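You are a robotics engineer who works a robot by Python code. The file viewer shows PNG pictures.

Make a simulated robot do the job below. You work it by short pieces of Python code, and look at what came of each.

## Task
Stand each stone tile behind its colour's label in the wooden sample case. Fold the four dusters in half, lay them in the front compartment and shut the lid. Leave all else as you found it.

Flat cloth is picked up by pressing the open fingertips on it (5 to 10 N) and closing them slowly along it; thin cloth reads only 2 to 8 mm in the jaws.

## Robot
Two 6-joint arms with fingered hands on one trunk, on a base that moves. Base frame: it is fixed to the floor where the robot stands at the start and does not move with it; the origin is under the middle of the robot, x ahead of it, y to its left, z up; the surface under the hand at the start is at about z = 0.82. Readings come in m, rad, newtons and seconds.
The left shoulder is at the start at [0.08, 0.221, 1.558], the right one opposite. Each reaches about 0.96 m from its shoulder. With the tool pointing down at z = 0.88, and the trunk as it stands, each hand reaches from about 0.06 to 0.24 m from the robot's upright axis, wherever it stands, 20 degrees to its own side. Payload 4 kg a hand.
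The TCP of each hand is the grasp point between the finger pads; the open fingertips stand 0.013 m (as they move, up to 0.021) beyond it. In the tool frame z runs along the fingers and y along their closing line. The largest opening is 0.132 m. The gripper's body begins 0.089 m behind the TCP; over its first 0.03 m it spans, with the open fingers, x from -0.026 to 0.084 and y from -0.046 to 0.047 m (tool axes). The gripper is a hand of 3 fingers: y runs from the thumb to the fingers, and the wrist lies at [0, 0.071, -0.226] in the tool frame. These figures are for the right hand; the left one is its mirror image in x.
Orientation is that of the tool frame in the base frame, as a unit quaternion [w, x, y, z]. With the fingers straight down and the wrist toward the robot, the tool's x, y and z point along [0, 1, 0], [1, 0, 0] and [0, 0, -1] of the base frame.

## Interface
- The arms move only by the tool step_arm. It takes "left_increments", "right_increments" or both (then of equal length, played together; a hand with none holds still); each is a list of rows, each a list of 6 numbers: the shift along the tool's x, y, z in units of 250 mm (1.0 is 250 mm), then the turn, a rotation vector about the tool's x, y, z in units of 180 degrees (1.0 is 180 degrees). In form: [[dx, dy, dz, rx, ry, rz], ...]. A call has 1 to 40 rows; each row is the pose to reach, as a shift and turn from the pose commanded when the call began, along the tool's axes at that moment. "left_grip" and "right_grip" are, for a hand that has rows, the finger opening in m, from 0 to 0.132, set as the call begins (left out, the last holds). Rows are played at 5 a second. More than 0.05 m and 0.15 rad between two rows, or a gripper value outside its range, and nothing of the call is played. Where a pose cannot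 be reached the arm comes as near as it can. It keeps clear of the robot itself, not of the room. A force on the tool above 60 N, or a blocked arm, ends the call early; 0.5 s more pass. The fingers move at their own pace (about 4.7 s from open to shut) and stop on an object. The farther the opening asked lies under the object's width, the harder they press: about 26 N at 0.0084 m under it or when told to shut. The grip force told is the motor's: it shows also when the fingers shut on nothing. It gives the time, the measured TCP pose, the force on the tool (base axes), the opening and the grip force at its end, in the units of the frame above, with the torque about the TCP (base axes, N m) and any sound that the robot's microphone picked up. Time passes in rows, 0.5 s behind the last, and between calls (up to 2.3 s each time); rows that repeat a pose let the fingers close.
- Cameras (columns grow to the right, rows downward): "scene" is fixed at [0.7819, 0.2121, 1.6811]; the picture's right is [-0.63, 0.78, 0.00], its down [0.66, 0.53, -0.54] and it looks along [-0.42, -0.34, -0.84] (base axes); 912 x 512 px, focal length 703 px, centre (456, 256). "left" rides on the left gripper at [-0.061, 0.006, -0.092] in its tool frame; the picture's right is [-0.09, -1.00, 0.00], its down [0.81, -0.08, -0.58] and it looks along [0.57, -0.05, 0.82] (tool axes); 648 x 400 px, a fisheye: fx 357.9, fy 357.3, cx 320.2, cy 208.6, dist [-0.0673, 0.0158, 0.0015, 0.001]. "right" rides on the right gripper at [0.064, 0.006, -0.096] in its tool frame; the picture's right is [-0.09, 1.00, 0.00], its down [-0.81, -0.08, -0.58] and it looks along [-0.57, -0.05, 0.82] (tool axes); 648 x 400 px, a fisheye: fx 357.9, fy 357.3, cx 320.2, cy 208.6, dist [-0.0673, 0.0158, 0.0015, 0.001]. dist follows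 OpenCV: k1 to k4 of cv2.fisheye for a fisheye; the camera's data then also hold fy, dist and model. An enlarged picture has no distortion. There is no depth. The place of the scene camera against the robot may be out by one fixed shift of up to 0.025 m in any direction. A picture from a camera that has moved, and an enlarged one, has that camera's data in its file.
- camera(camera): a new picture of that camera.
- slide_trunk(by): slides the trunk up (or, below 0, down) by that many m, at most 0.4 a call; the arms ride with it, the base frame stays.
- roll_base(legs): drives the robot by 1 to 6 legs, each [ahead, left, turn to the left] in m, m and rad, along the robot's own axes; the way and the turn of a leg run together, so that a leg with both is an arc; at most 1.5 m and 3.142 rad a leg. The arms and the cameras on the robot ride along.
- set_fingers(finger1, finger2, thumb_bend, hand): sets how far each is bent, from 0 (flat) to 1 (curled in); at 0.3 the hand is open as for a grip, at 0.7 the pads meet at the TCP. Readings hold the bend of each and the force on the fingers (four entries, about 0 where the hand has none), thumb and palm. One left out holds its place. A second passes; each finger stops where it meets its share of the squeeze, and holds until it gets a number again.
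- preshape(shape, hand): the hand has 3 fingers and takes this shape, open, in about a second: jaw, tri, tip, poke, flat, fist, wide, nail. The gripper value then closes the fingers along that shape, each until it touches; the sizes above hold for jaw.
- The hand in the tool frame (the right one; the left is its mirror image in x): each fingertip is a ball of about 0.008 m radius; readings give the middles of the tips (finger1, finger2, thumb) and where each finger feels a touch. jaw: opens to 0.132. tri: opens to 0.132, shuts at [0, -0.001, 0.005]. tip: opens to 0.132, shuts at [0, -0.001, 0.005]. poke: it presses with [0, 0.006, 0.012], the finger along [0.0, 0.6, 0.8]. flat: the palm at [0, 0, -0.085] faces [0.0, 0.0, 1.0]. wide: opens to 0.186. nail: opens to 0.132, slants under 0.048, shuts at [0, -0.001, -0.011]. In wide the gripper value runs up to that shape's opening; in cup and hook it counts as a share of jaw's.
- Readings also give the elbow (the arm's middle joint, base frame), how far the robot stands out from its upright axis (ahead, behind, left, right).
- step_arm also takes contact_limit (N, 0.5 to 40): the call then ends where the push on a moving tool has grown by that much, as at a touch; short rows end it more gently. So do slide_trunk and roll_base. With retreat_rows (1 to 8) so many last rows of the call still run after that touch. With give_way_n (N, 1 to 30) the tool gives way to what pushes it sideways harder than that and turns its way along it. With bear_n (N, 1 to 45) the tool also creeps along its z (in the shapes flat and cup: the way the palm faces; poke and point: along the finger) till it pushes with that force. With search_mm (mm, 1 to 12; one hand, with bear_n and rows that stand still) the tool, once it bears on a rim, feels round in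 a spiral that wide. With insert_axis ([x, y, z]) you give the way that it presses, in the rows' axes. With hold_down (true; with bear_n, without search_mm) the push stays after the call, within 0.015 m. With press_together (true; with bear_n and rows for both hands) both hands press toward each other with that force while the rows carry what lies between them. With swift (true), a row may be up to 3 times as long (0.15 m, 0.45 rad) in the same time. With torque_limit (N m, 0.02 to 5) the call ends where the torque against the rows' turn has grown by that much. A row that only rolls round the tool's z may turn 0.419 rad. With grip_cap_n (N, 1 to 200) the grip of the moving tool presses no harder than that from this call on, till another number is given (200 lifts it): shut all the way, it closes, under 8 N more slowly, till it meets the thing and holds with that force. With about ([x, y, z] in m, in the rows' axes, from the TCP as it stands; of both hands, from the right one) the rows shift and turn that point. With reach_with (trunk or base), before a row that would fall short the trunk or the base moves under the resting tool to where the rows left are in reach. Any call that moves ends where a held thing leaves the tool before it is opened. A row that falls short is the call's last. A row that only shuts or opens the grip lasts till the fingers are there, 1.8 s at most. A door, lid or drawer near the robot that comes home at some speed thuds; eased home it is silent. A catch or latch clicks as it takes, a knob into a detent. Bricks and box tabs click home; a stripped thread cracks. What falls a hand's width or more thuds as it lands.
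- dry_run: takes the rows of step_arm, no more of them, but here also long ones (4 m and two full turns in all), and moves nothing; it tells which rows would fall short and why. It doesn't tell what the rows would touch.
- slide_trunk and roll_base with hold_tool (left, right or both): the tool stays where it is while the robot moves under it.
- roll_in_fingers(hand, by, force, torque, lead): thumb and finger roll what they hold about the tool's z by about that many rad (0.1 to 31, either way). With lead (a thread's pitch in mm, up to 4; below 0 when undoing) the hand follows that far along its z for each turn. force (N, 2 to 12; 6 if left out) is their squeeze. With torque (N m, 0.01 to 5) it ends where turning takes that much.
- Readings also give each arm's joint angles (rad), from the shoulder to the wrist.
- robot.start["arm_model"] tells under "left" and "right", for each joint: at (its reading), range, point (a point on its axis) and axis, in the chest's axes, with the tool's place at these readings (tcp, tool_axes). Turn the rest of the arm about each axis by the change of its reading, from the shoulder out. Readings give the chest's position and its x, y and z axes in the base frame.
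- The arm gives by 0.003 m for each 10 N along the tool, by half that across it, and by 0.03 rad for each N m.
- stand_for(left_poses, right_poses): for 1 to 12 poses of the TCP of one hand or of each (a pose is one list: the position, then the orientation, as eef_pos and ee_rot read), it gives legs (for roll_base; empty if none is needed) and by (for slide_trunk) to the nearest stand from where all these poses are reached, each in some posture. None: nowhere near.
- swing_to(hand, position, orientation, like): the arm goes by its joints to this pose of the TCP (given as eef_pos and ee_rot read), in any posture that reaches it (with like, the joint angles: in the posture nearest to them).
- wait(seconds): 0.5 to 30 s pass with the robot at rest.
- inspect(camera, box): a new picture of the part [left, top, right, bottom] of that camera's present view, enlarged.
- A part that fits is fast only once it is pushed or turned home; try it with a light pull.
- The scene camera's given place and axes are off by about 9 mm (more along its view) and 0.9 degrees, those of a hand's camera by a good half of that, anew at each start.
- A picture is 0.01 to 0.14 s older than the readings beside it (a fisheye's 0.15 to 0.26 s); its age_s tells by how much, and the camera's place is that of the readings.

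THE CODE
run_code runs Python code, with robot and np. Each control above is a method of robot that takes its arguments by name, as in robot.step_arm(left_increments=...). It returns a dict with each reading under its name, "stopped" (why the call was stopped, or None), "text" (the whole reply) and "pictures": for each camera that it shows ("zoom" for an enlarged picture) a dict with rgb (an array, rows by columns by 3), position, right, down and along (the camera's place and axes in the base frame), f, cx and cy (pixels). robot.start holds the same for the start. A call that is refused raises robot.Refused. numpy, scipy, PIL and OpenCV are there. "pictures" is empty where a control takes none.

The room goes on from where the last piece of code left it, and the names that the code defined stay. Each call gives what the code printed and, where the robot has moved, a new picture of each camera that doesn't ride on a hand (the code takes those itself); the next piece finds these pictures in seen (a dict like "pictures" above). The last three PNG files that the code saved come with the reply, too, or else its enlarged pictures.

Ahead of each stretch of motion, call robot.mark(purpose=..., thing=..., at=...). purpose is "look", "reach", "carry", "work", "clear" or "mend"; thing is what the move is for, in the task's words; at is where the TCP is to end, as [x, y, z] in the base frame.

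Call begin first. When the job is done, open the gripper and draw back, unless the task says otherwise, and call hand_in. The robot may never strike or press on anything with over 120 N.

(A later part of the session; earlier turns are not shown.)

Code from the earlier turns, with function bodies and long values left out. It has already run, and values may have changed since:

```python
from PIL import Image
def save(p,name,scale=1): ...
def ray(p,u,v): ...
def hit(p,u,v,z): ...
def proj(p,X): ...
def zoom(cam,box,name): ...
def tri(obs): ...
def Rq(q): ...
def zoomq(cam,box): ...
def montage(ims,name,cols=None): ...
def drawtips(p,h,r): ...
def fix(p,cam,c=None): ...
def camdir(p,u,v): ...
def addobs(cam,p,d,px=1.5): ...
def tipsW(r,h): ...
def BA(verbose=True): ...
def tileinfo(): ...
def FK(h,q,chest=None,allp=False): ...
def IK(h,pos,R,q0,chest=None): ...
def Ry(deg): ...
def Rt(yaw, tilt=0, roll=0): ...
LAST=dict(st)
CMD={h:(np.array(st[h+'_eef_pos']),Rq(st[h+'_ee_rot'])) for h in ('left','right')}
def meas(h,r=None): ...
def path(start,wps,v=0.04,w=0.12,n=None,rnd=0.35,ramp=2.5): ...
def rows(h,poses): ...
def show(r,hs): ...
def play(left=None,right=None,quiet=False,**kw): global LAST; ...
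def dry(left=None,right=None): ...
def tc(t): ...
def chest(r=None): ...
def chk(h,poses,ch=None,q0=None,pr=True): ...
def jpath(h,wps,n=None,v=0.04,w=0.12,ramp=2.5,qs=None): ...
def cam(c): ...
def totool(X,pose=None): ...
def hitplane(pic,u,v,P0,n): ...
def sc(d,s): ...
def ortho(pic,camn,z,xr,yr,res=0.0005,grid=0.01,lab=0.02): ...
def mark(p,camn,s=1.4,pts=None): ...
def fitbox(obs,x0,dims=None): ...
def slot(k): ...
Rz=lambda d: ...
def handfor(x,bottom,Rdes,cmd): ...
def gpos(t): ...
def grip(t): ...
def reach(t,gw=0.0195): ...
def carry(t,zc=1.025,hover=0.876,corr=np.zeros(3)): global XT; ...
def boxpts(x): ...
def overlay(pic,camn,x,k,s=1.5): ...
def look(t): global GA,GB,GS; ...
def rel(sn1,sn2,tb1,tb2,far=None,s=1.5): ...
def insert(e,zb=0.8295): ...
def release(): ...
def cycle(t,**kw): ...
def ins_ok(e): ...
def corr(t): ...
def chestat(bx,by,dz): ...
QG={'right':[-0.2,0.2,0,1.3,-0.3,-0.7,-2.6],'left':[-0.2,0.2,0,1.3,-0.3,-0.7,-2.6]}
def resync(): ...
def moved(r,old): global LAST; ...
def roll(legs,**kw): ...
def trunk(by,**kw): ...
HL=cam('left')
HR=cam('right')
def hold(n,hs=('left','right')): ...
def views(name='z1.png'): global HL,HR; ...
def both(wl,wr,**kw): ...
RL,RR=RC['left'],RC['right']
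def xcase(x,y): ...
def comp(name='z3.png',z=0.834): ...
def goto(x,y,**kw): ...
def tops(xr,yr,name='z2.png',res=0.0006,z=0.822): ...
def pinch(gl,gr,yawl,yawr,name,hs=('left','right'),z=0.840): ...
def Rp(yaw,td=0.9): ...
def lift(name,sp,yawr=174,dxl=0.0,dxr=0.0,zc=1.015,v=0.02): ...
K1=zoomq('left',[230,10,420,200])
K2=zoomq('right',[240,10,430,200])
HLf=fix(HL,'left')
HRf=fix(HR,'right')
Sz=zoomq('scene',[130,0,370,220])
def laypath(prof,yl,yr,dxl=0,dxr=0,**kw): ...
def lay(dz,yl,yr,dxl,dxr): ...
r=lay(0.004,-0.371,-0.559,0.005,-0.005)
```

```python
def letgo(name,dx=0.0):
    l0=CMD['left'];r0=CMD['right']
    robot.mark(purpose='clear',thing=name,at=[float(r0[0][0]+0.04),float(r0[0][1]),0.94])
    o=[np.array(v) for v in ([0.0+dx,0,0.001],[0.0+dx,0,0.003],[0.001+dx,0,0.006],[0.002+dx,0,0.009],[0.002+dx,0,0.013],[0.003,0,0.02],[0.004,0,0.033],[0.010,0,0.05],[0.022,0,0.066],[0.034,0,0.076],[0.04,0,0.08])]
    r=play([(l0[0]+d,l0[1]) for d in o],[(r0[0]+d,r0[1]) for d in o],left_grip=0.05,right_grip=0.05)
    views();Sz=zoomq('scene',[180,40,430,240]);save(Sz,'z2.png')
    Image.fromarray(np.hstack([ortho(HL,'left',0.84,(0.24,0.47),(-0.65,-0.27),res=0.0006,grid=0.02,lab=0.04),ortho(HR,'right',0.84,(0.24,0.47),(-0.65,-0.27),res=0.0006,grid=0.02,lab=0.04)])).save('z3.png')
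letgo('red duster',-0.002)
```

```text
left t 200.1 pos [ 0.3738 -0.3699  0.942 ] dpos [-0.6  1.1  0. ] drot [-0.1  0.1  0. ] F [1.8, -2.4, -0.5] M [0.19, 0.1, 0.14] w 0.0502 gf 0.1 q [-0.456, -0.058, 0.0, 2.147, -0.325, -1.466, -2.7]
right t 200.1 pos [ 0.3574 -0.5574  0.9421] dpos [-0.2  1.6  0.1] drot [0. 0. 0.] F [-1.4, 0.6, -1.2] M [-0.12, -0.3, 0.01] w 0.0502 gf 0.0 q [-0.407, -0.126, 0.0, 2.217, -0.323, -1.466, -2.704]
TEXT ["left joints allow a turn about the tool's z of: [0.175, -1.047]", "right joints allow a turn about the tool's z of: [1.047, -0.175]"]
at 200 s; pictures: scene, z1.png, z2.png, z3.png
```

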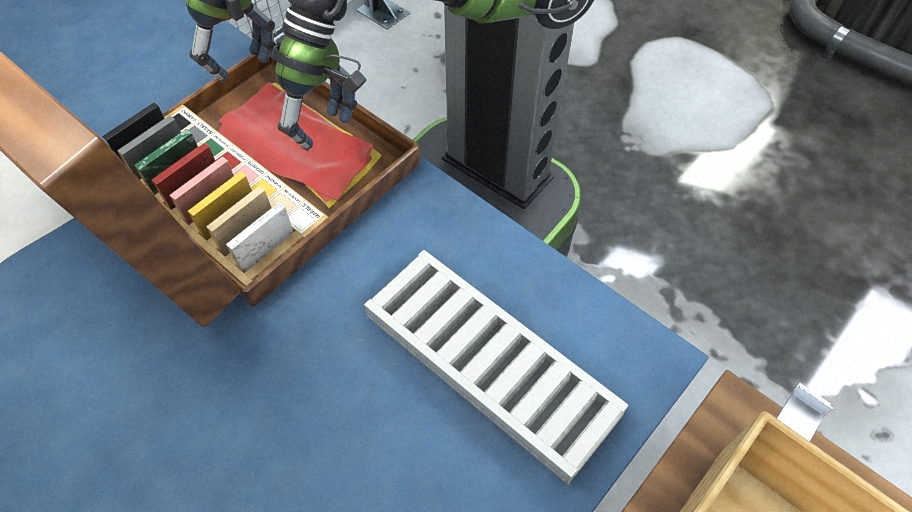

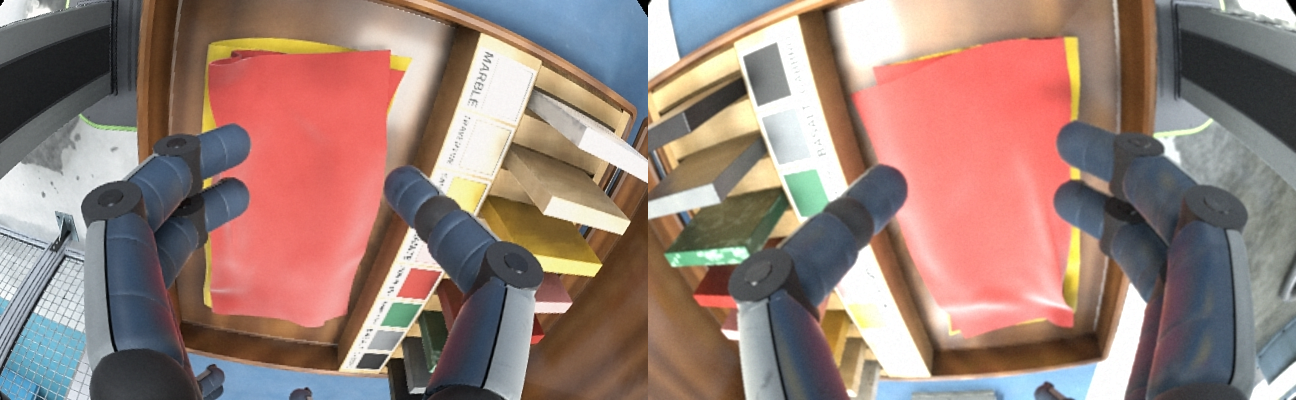

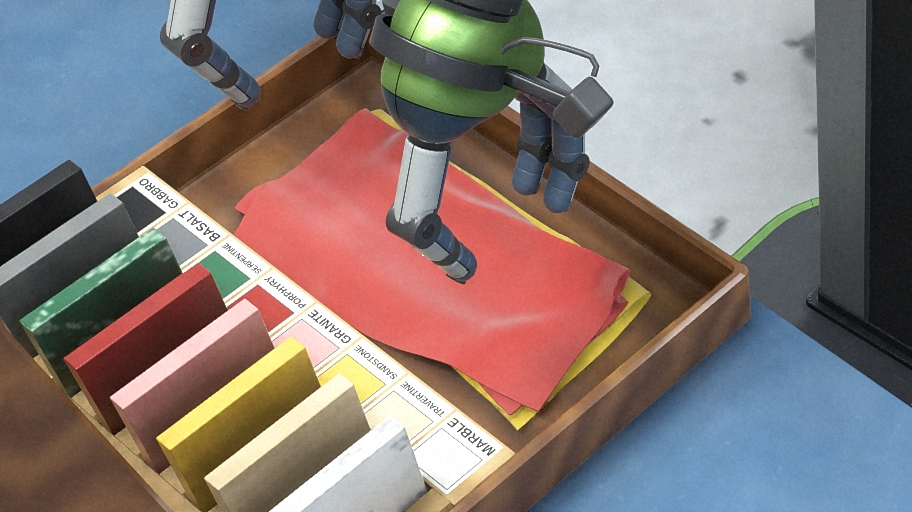

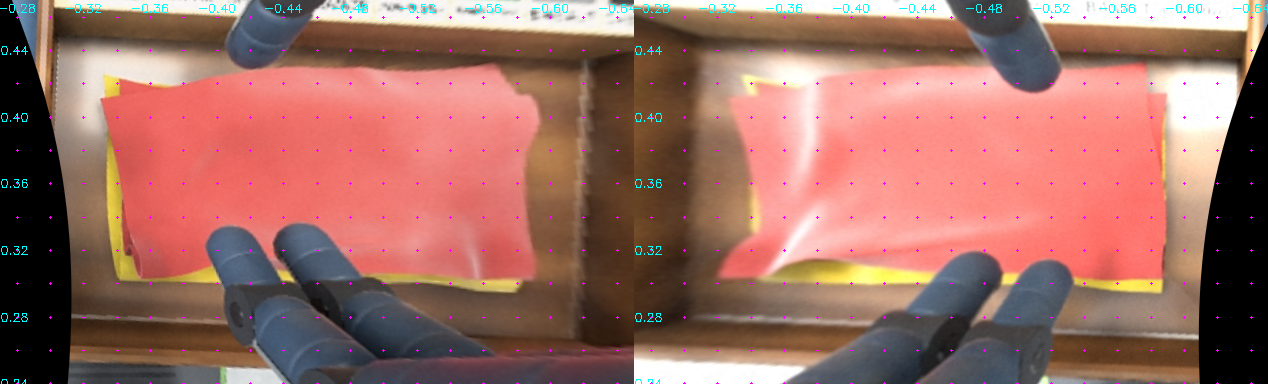

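```python
robot.mark(purpose='reach',thing='tan duster',at=[0.671,-1.15,0.835])
r=goto(-0.04,-0.98);assert not r['stopped']
views();tops((0.5,0.88),(-1.22,-0.84),'z3.png',res=0.0006)
for h,p_,y in (('right',(0.671,-1.15,0.835),168),('right',(0.66,-1.14,0.95),168),('left',(0.676,-0.957,0.835),179),('left',(0.66,-0.95,0.95),179)):
    print(h,IK(h,np.array(p_),Ry(y),QG[h],chest()))
```

```text
left t 203.3 pos [ 0.4096 -0.9001  0.9419] dpos [0. 0. 0.] drot [0. 0. 0.] F [1.8, -2.3, -0.4] M [0.2, 0.09, 0.13] w 0.0502 gf 0.1 q [-0.454, -0.058, 0.0, 2.147, -0.325, -1.464, -2.702]
right t 203.3 pos [ 0.3927 -1.0881  0.9423] dpos [0. 0. 0.] drot [0. 0. 0.] F [-1.6, 0.7, -1.3] M [-0.13, -0.33, 0.0] w 0.0502 gf 0.0 q [-0.407, -0.126, 0.0, 2.215, -0.323, -1.466, -2.704]
base [-0.042, -0.9836, 0.006] chest [-0.0386, -0.981, 1.4085]
right (array([-0.11439196,  0.54983023,  0.        ,  0.98624734, -0.26856245,
       -0.8848313 , -2.7135161 ]), np.float64(4.011464002175921e-09))
right (array([-0.13410562,  0.53027505,  0.        ,  1.35489669, -0.23274345,
       -1.22806572, -2.79077921]), np.float64(2.021169101565984e-10))
left (array([-0.33357335,  0.69304789,  0.        ,  0.73772737, -0.2857136 ,
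       -0.78036037, -2.69339352]), np.float64(9.566833616510772e-10))
left (array([-0.33125006,  0.60636123,  0.        ,  1.2266102 , -0.21546051,
       -1.1699869 , -2.81587885]), np.float64(3.240821975863281e-08))
at 203 s; pictures: scene, z1.png, z3.png
```

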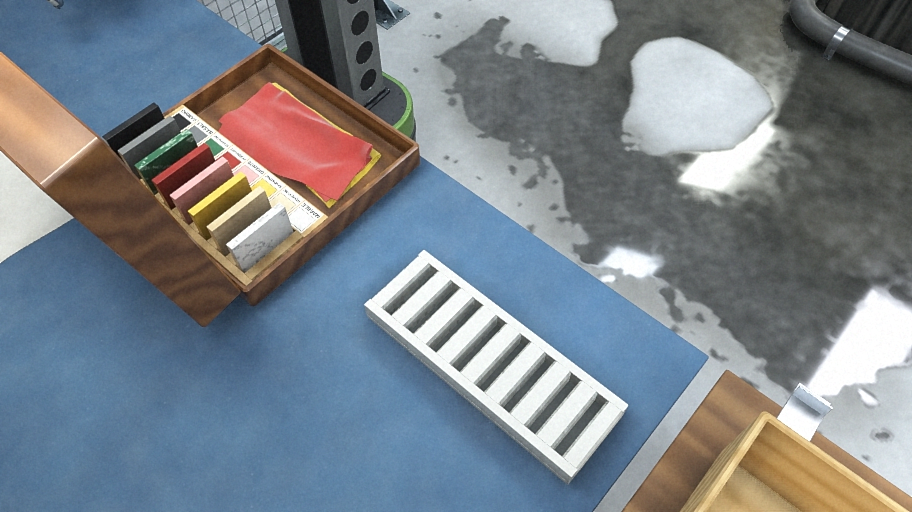

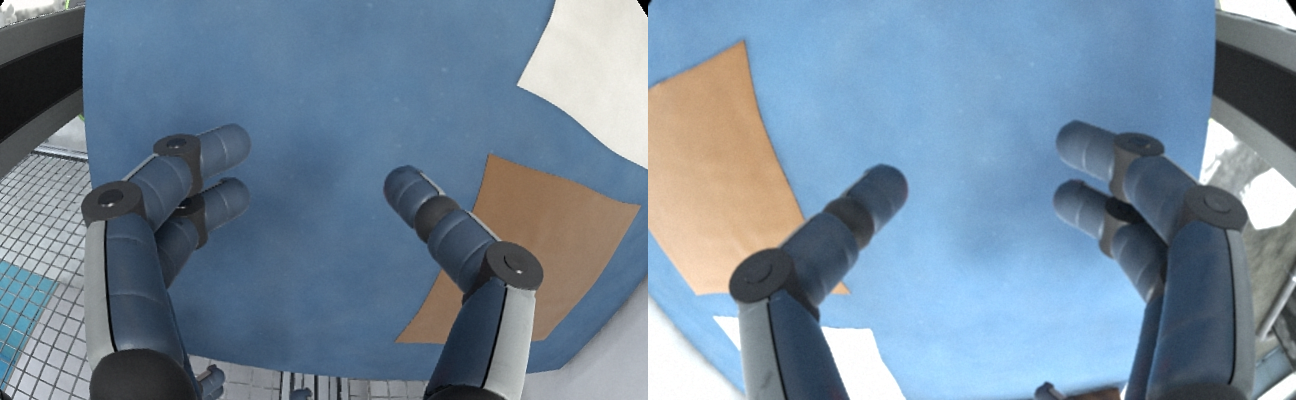

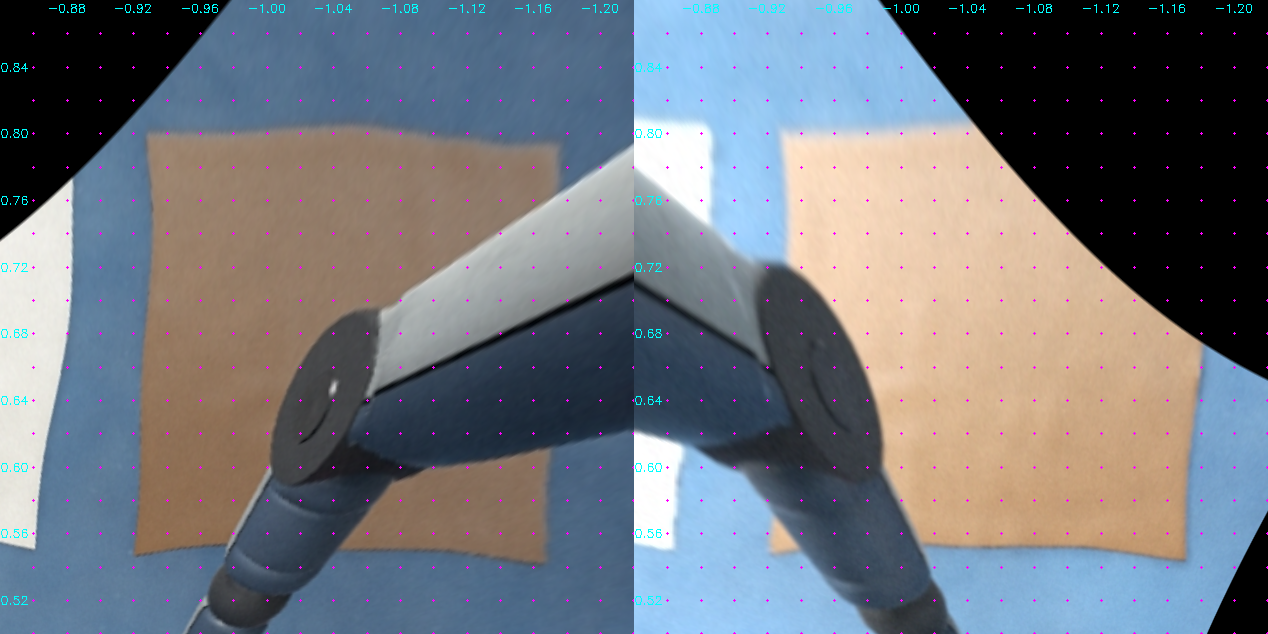

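```python
def press(G,name,z=0.840,gw=0.052,via=0.035):
    hs=tuple(G);W={h:[(np.r_[G[h][0],z+via],G[h][1]),(np.r_[G[h][0],z],G[h][1])] for h in hs}
    n=max(len(path(CMD[h],W[h],v=0.035)) for h in hs);PP={h:path(CMD[h],W[h],v=0.035,n=n) for h in hs}
    d=dry(**PP);assert 'every row is in reach' in d['text']
    robot.mark(purpose='reach',thing=name,at=[float(v) for v in np.r_[G[hs[-1]][0],0.834]])
    r0=play(**PP,**{h+'_grip':gw for h in hs});assert not r0['stopped']
    r=play(**hold(4,hs),bear_n=7)
    for h in hs:
        print(h,'dF',(np.array(r[h+'_force'])-r0[h+'_force']).round(1),'dM',(np.array(r[h+'_moment'])-r0[h+'_moment']).round(2),'tips z',tipsW(r,h)[:,2].round(4),'tilt',np.degrees(meas(h)[1][:,2]).round(2)[:2])
    return r
r=press({'left':((0.676,-0.958),Rp(179,-0.2)),'right':((0.6705,-1.150),Rp(173,-0.4))},'tan duster')
views()
```

```text
every row is in reach
left fingertips at the last pose, as now bent (base frame): [[0.643, -0.946, 0.835], [0.643, -0.97, 0.835], [0.71, -0.96, 0.836]]
right fingertips at the last pose, as now bent (base frame): [[0.636, -1.16, 0.834], [0.639, -1.136, 0.834], [0.704, -1.156, 0.836]]
left t 206.8 pos [ 0.676  -0.9597  0.8399] dpos [ 0.  -1.7 -0.1] drot [-0.2  0.2  0.4] F [2.0, -2.1, 0.1] M [0.15, 0.15, 0.13] w 0.0518 gf 0.2 q [-0.339, 0.654, 0.0, 0.833, -0.279, -0.831, -2.7]
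right t 206.8 pos [ 0.6702 -1.1522  0.8399] dpos [-0.3 -2.2 -0.1] drot [-0.1  0.  -0.2] F [-1.0, 0.4, -0.1] M [-0.05, -0.2, 0.03] w 0.0516 gf 0.1 q [-0.106, 0.508, 0.0, 1.08, -0.194, -0.902, -2.841]
TEXT ["left joints allow a turn about the tool's z of: [0.175, -0.698]", "right joints allow a turn about the tool's z of: [1.222, 0.0]"]
left t 208.0 pos [ 0.6763 -0.9591  0.8346] dpos [0. 0. 0.] drot [0. 0. 0.] F [0.1, -1.6, 8.4] M [0.21, 0.31, 0.16] w 0.0524 gf 0.0 q [-0.337, 0.674, 0.0, 0.778, -0.284, -0.799, -2.691]
right t 208.0 pos [ 0.6699 -1.1517  0.8348] dpos [0. 0. 0.] drot [0. 0. 0.] F [-1.8, 0.6, 7.6] M [-0.12, -0.03, 0.03] w 0.0521 gf 0.2 q [-0.106, 0.518, 0.0, 1.042, -0.195, -0.88, -2.836]
TEXT ["left joints allow a turn about the tool's z of: [0.175, -0.698]", "right joints allow a turn about the tool's z of: [1.222, 0.0]"]
left dF [-1.9  0.5  8.3] dM [0.06 0.16 0.03] tips z [0.8287 0.8289 0.8307] tilt [-0.   -0.16]
right dF [-0.8  0.2  7.7] dM [-0.07  0.17  0.  ] tips z [0.8299 0.8294 0.8305] tilt [0.25 0.07]
at 208 s; pictures: scene, z1.png
```

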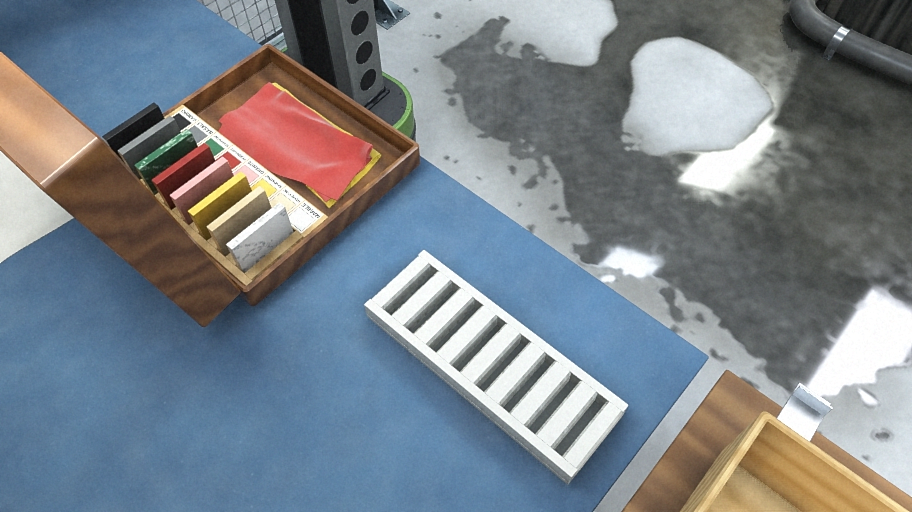

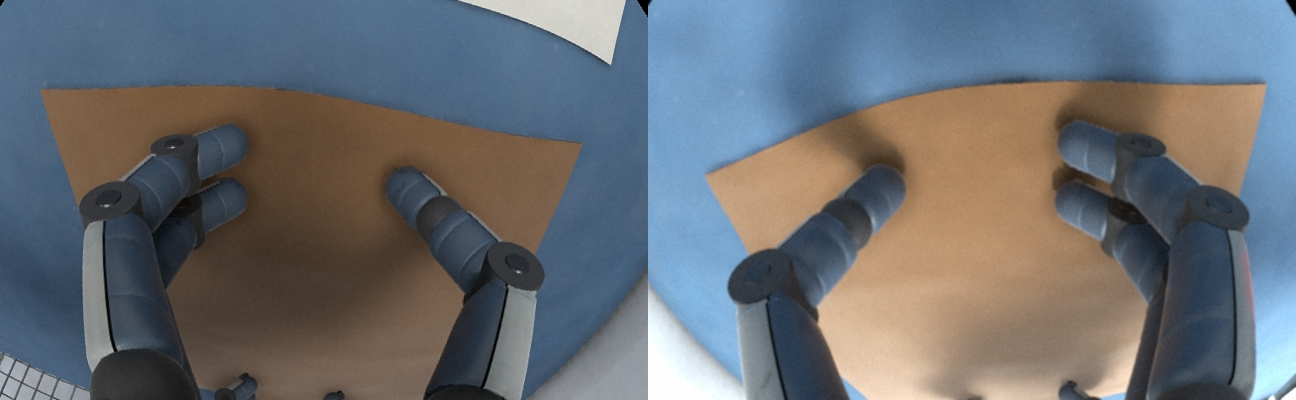

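```python
def close(name,hs=('left','right')):
    robot.mark(purpose='work',thing=name,at=[float(v) for v in meas(hs[-1])[0]])
    r=play(**hold(10,hs),bear_n=7,**{h+'_grip':0.0 for h in hs});print([r[h+'_fingertips'] for h in hs]);return r
r=close('tan duster')
views();tops((0.52,0.84),(-1.21,-0.89),'z3.png',res=0.0005)
```

```text
left t 212.1 pos [ 0.6763 -0.9593  0.8329] dpos [0. 0. 0.] drot [0. 0. 0.] F [-0.8, -3.0, 7.7] M [0.25, 0.21, 0.13] w 0.0078 gf 25.9 q [-0.337, 0.674, 0.0, 0.773, -0.288, -0.794, -2.686]
right t 212.1 pos [ 0.6716 -1.1515  0.8335] dpos [0. 0. 0.] drot [0. 0. 0.] F [-1.1, 2.5, 7.2] M [-0.24, -0.14, -0.01] w 0.0089 gf 26.4 q [-0.106, 0.522, 0.0, 1.033, -0.199, -0.871, -2.833]
TEXT ["left joints allow a turn about the tool's z of: [0.175, -0.698]", "right joints allow a turn about the tool's z of: [1.222, 0.0]"]
[[[-0.0118, 0.0105, 0.003], [0.0129, 0.0094, 0.0018], [0.0004, 0.0016, -0.0019]], [[0.012, 0.0199, 0.0039], [-0.0117, 0.0189, 0.0044], [0.0004, 0.0093, -0.0033]]]
at 212 s; pictures: scene, z1.png, z3.png
```

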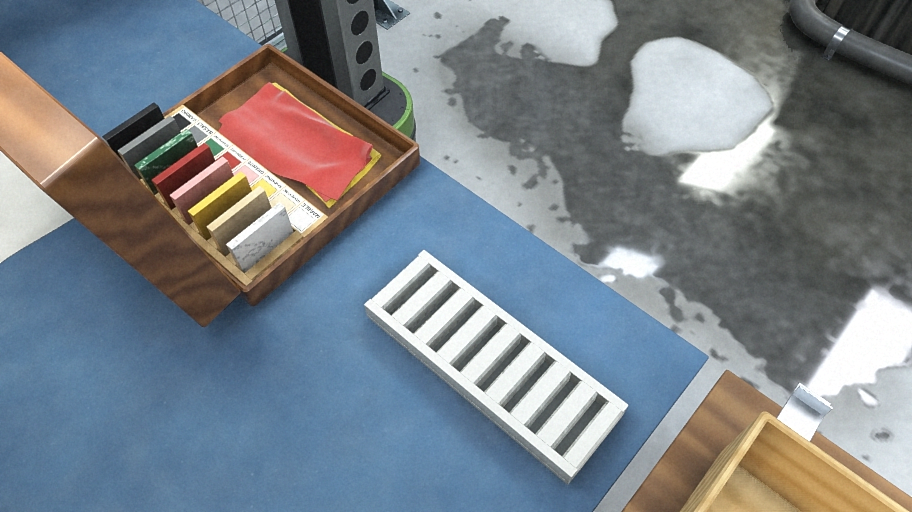

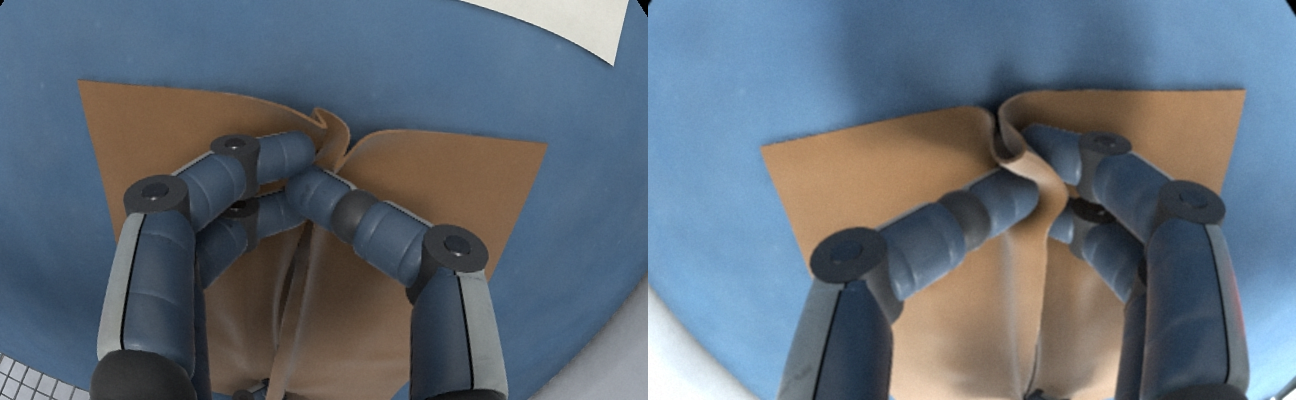

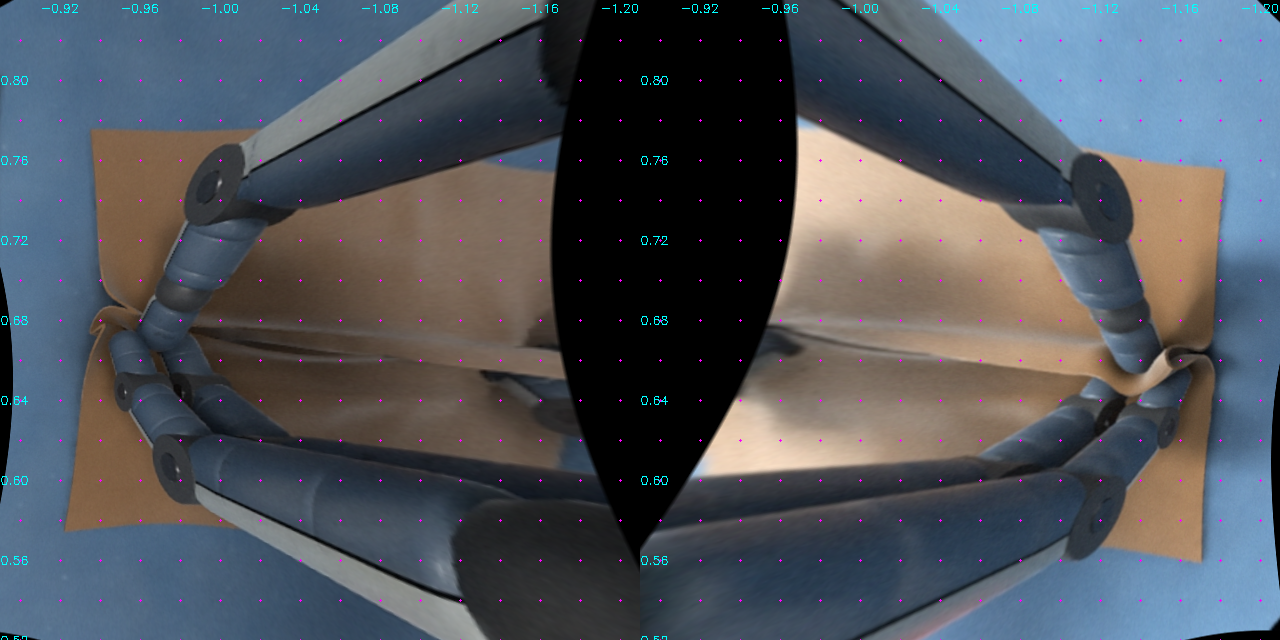

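```python
r=lift('tan duster',0.191,dxl=-0.008,dxr=0.001,v=0.024)
views()
K1=zoomq('left',[230,10,420,200]);K2=zoomq('right',[240,10,430,200]);montage([K1,K2],'z2.png')
```

```text
every row is in reach
left fingertips at the last pose, as now bent (base frame): [[0.444, -0.886, 1.008], [0.447, -0.91, 1.009], [0.453, -0.898, 1.013]]
right fingertips at the last pose, as now bent (base frame): [[0.436, -1.101, 1.007], [0.439, -1.077, 1.007], [0.447, -1.09, 1.014]]
left t 216.1 pos [ 0.4549 -0.8974  1.0111] dpos [-0.7  1.  -3.9] drot [ 0.2 -0.1 -0.2] F [2.3, -3.7, -0.3] M [0.22, 0.21, 0.15] w 0.0014 gf 26.1 q [-0.394, 0.134, 0.0, 2.152, -0.293, -1.635, -2.805]
right t 216.1 pos [ 0.4571 -1.0904  1.0114] dpos [-0.5 -1.  -3.6] drot [0.  0.2 0.1] F [-1.0, 2.1, -1.1] M [-0.14, -0.26, 0.0] w 0.0062 gf 25.8 q [-0.333, 0.122, 0.0, 2.169, -0.278, -1.639, -2.815]
TEXT ["left joints allow a turn about the tool's z of: [0.175, -0.873]", "right joints allow a turn about the tool's z of: [0.873, -0.175]"]
[[-0.0118, 0.0062, 0.0031], [0.0123, 0.0083, 0.004], [0.0003, 0.0043, -0.0024]] [[0.012, 0.0199, 0.0039], [-0.0131, 0.0177, 0.0037], [-0.0003, 0.009, -0.0021]]
at 217 s; pictures: scene, z1.png, z2.png
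```

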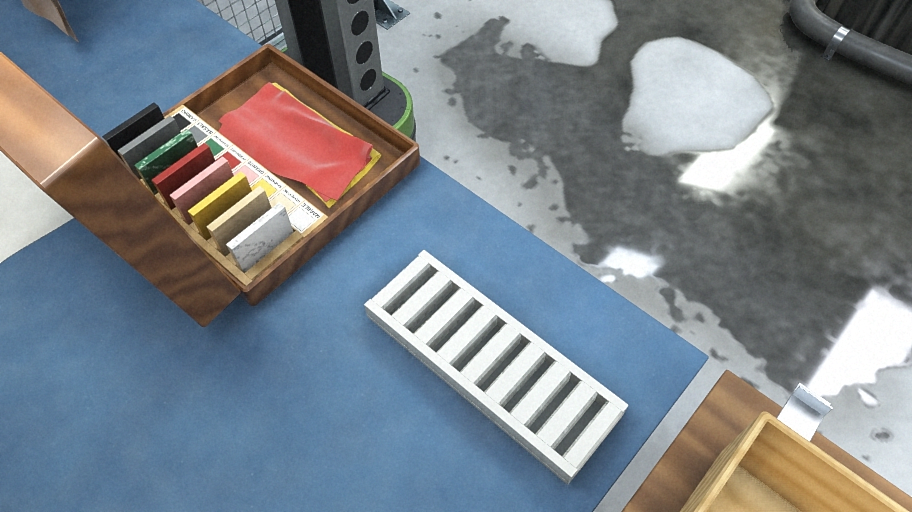

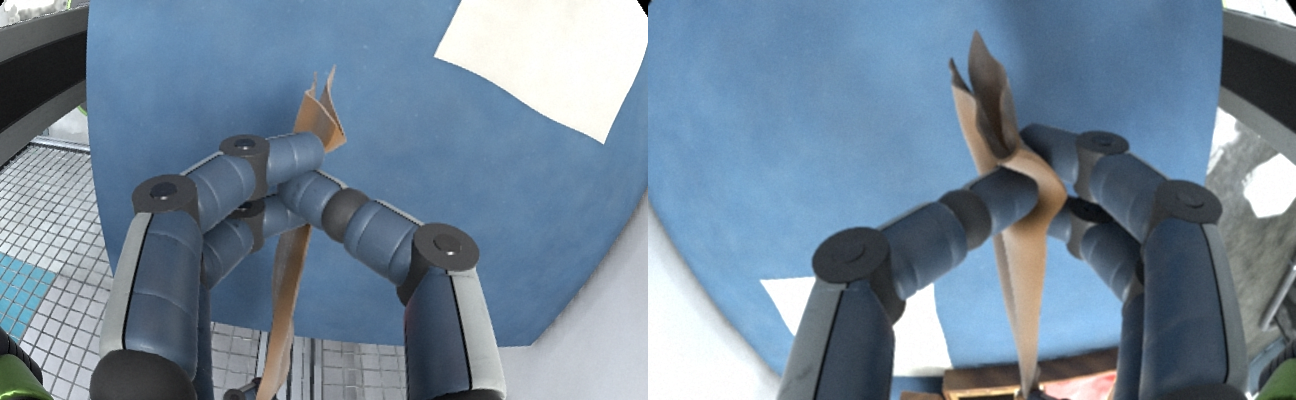

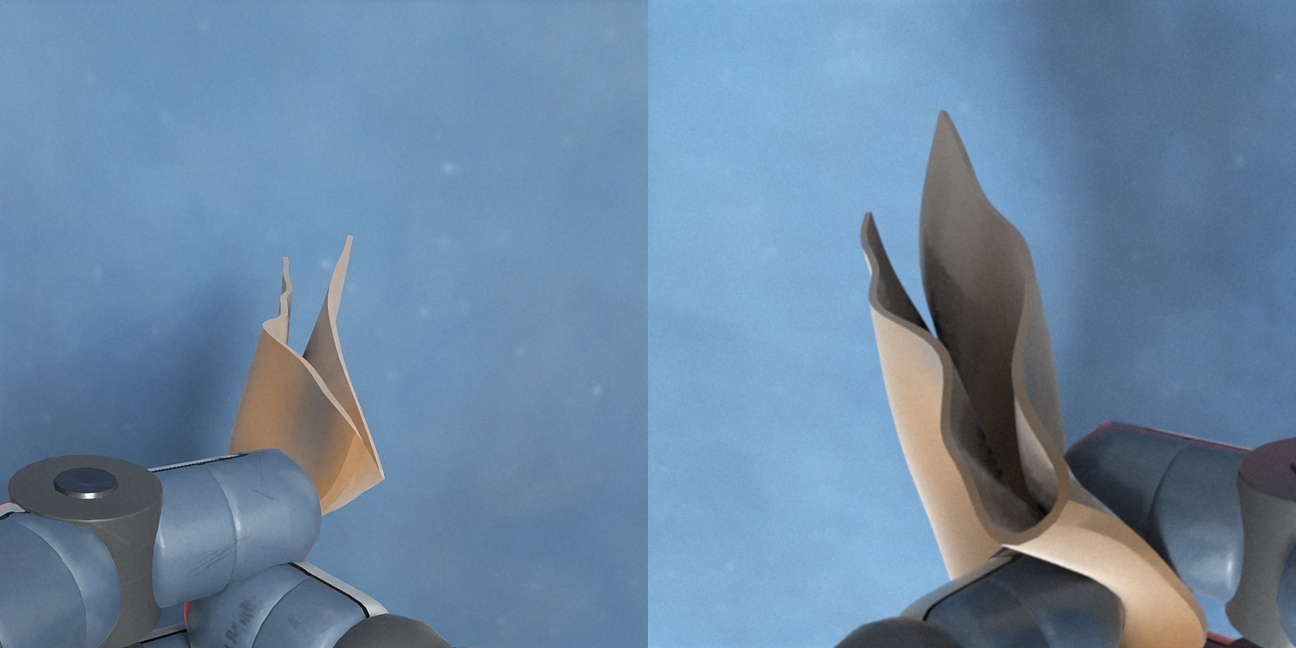

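```python
K1=zoomq('left',[250,140,370,280]);K2=zoomq('right',[330,330,430,400]);montage([K1,K2],'z2.png')
```

```text
at 217 s; pictures: z2.png
```

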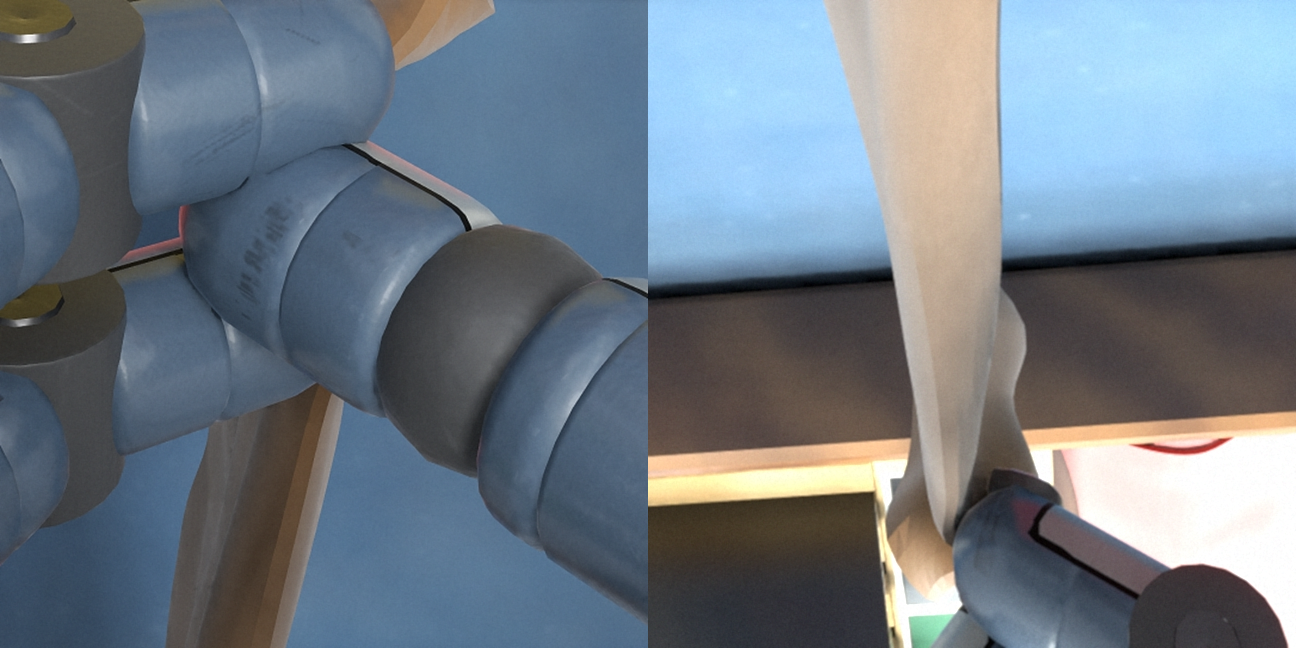

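```python
robot.mark(purpose='carry',thing='tan duster',at=[0.326,-0.56,0.866])
r=goto(-0.08,-0.455);assert not r['stopped']
views()
Sz=zoomq('scene',[130,0,370,220]);save(Sz,'z2.png')
```

```text
left t 220.5 pos [ 0.4198 -0.3661  1.0115] dpos [0. 0. 0.] drot [0. 0. 0.] F [1.9, -3.9, -0.3] M [0.22, 0.13, 0.14] w 0.0014 gf 25.4 q [-0.394, 0.134, 0.0, 2.152, -0.293, -1.635, -2.806]
right t 220.5 pos [ 0.4211 -0.5592  1.0114] dpos [0. 0. 0.] drot [0. 0. 0.] F [-1.2, 1.5, -0.8] M [-0.05, -0.26, 0.0] w 0.0062 gf 25.8 q [-0.333, 0.12, 0.0, 2.171, -0.278, -1.639, -2.815]
base [-0.0736, -0.4546, 0.005] chest [-0.0731, -0.4501, 1.4085]
at 221 s; pictures: scene, z1.png, z2.png
```

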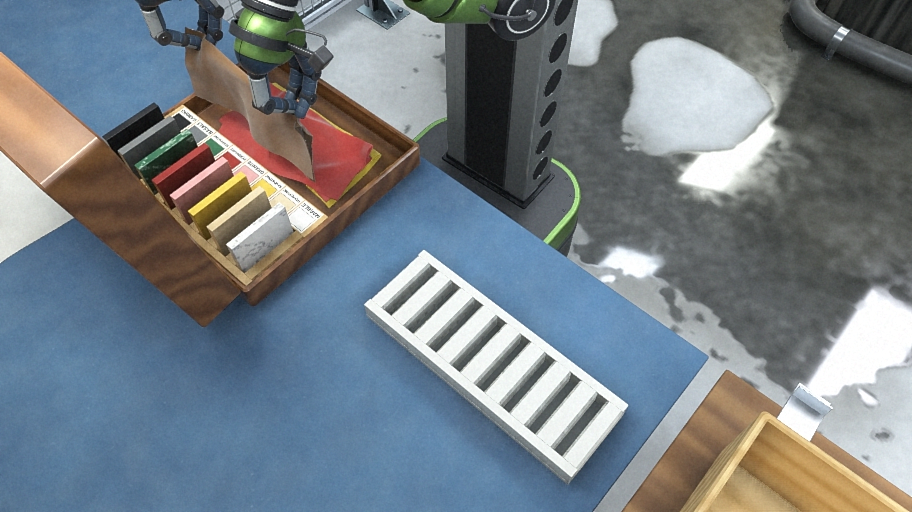

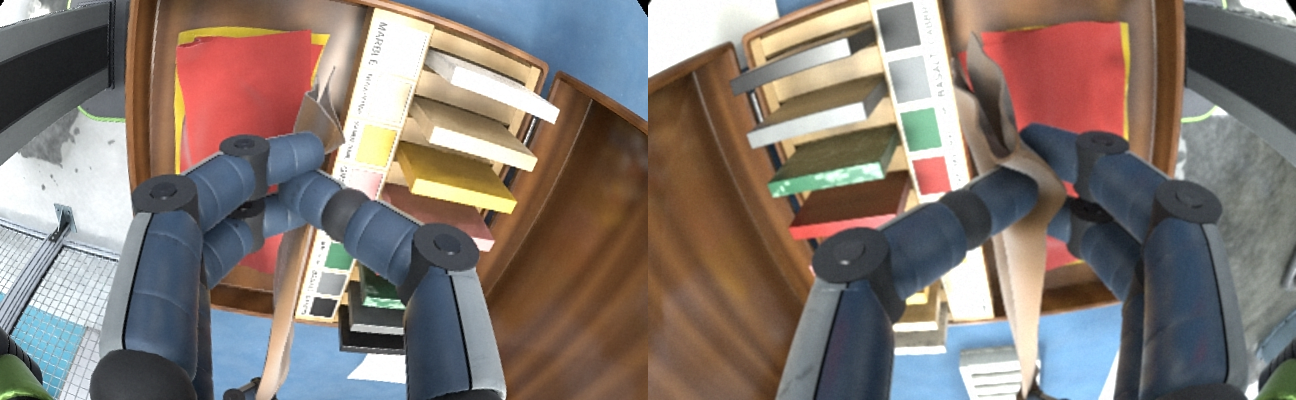

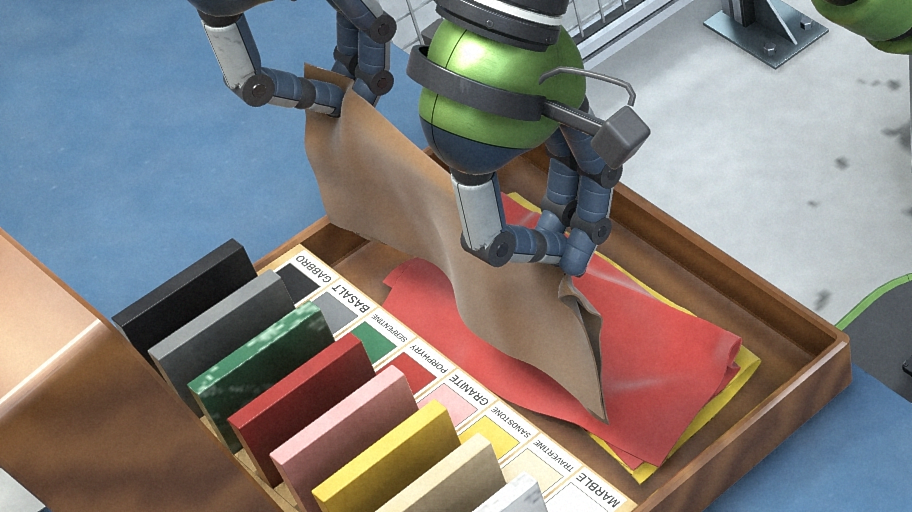

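```python
def lay2(dzl,dzr,yl,yr,dxl,dxr,endz,ex=(0,0)):
    prof=[(0.422,0.972),(0.413,0.950),(0.384,0.919),(0.349,0.885),(0.326,0.858)];fr=[0,0,0.3,0.7,1]
    wl=[(np.array([xcase(x,yl)+dxl+f*ex[0],yl,z+dzl*(1-f)+f*endz]),CMD['left'][1]) for (x,z),f in zip(prof,fr)]
    wr=[(np.array([xcase(x,yr)+dxr+f*ex[1],yr,z+dzr*(1-f)+f*endz]),CMD['right'][1]) for (x,z),f in zip(prof,fr)]
    pl,pr=both(wl,wr,v=0.015)
    d=dry(pl,pr);assert 'every row is in reach' in d['text']
    r=play(pl,pr);views();save(zoomq('scene',[180,40,430,240]),'z2.png');comp(z=0.834+endz);return r
r=lay2(0.024,0.008,-0.368,-0.560,-0.003,0.003,0.010,ex=(-0.010,0))
```

```text
every row is in reach
left fingertips at the last pose, as now bent (base frame): [[0.31, -0.358, 0.864], [0.31, -0.382, 0.864], [0.312, -0.37, 0.869]]
right fingertips at the last pose, as now bent (base frame): [[0.305, -0.571, 0.863], [0.309, -0.547, 0.863], [0.317, -0.56, 0.869]]
left t 225.3 pos [ 0.3169 -0.3686  0.8675] dpos [ 0.3 -0.6 -0.5] drot [0. 0. 0.] F [2.1, -2.6, 0.0] M [0.11, 0.15, 0.13] w 0.0014 gf 25.9 q [-0.539, -0.257, 0.0, 2.105, -0.398, -1.265, -2.536]
right t 225.3 pos [ 0.3257 -0.5607  0.8675] dpos [ 0.2 -0.7 -0.5] drot [0. 0. 0.] F [-1.3, 1.1, -0.5] M [-0.07, -0.26, 0.02] w 0.0062 gf 26.9 q [-0.442, -0.267, 0.0, 2.114, -0.36, -1.246, -2.585]
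TEXT ["left joints allow a turn about the tool's z of: [0.349, -1.222]", "right joints allow a turn about the tool's z of: [1.222, -0.349]"]
at 225 s; pictures: scene, z1.png, z2.png, z3.png
```

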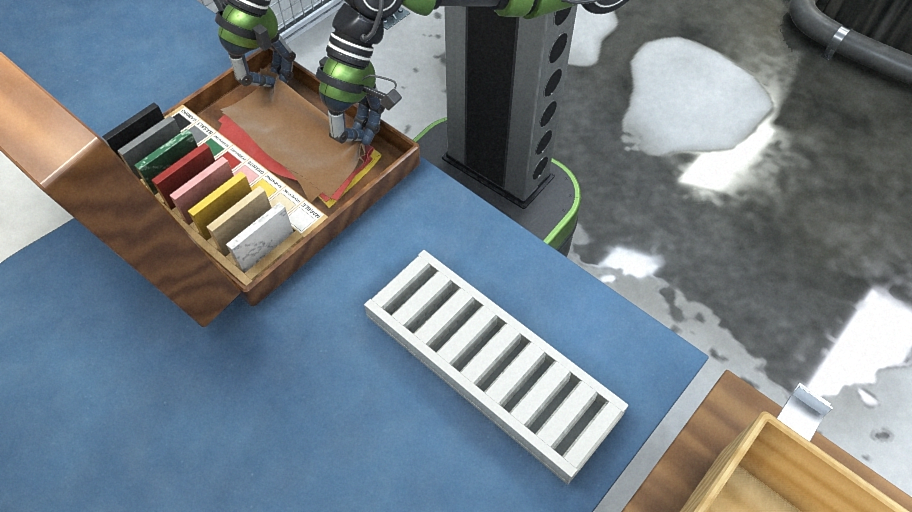

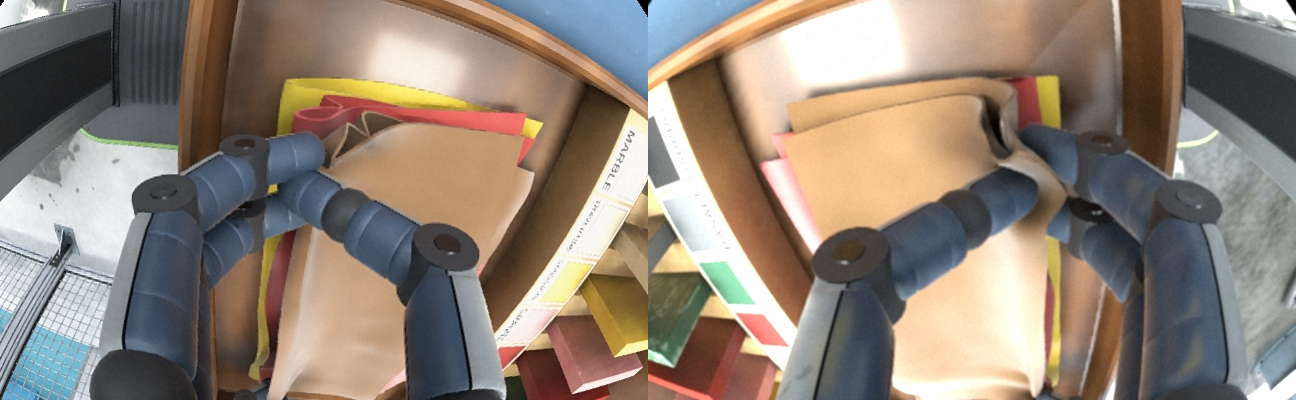

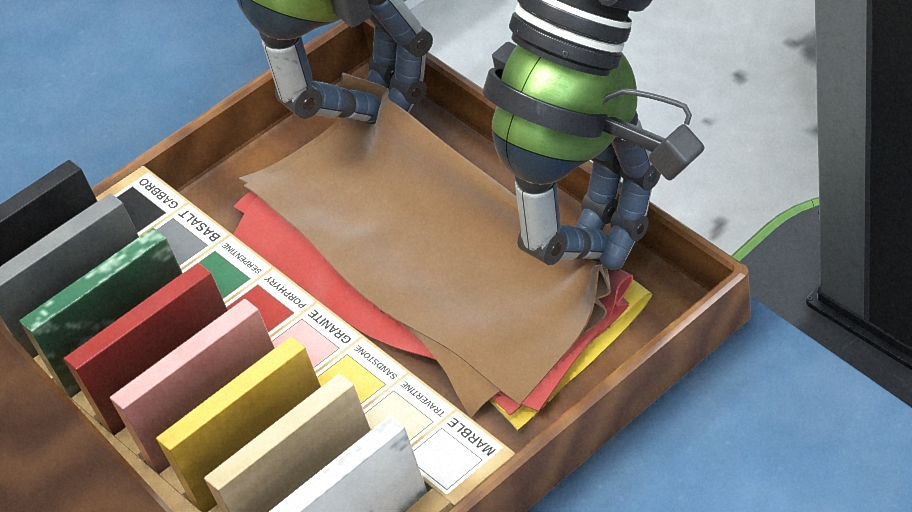

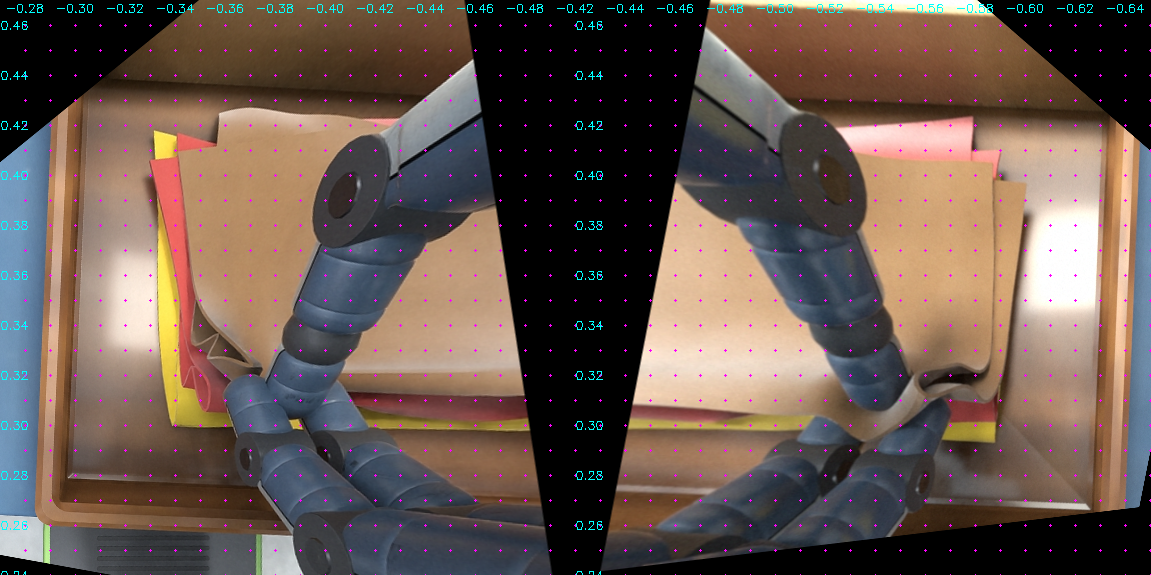

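```python
letgo('tan duster',-0.002)
```

```text
left t 228.1 pos [ 0.3569 -0.3692  0.9477] dpos [ 0.3 -1.2 -0.3] drot [0. 0. 0.] F [1.5, -2.2, -0.5] M [0.17, 0.05, 0.15] w 0.05 gf 0.1 q [-0.476, -0.096, 0.0, 2.203, -0.344, -1.487, -2.686]
right t 228.1 pos [ 0.3657 -0.5609  0.9476] dpos [ 0.2 -0.9 -0.4] drot [0.  0.  0.1] F [-1.6, 0.4, -1.0] M [-0.07, -0.33, 0.02] w 0.051 gf 0.1 q [-0.386, -0.101, 0.0, 2.208, -0.309, -1.477, -2.721]
TEXT ["left joints allow a turn about the tool's z of: [0.175, -0.873]", "right joints allow a turn about the tool's z of: [1.047, -0.175]"]
at 228 s; pictures: scene, z1.png, z2.png, z3.png
```

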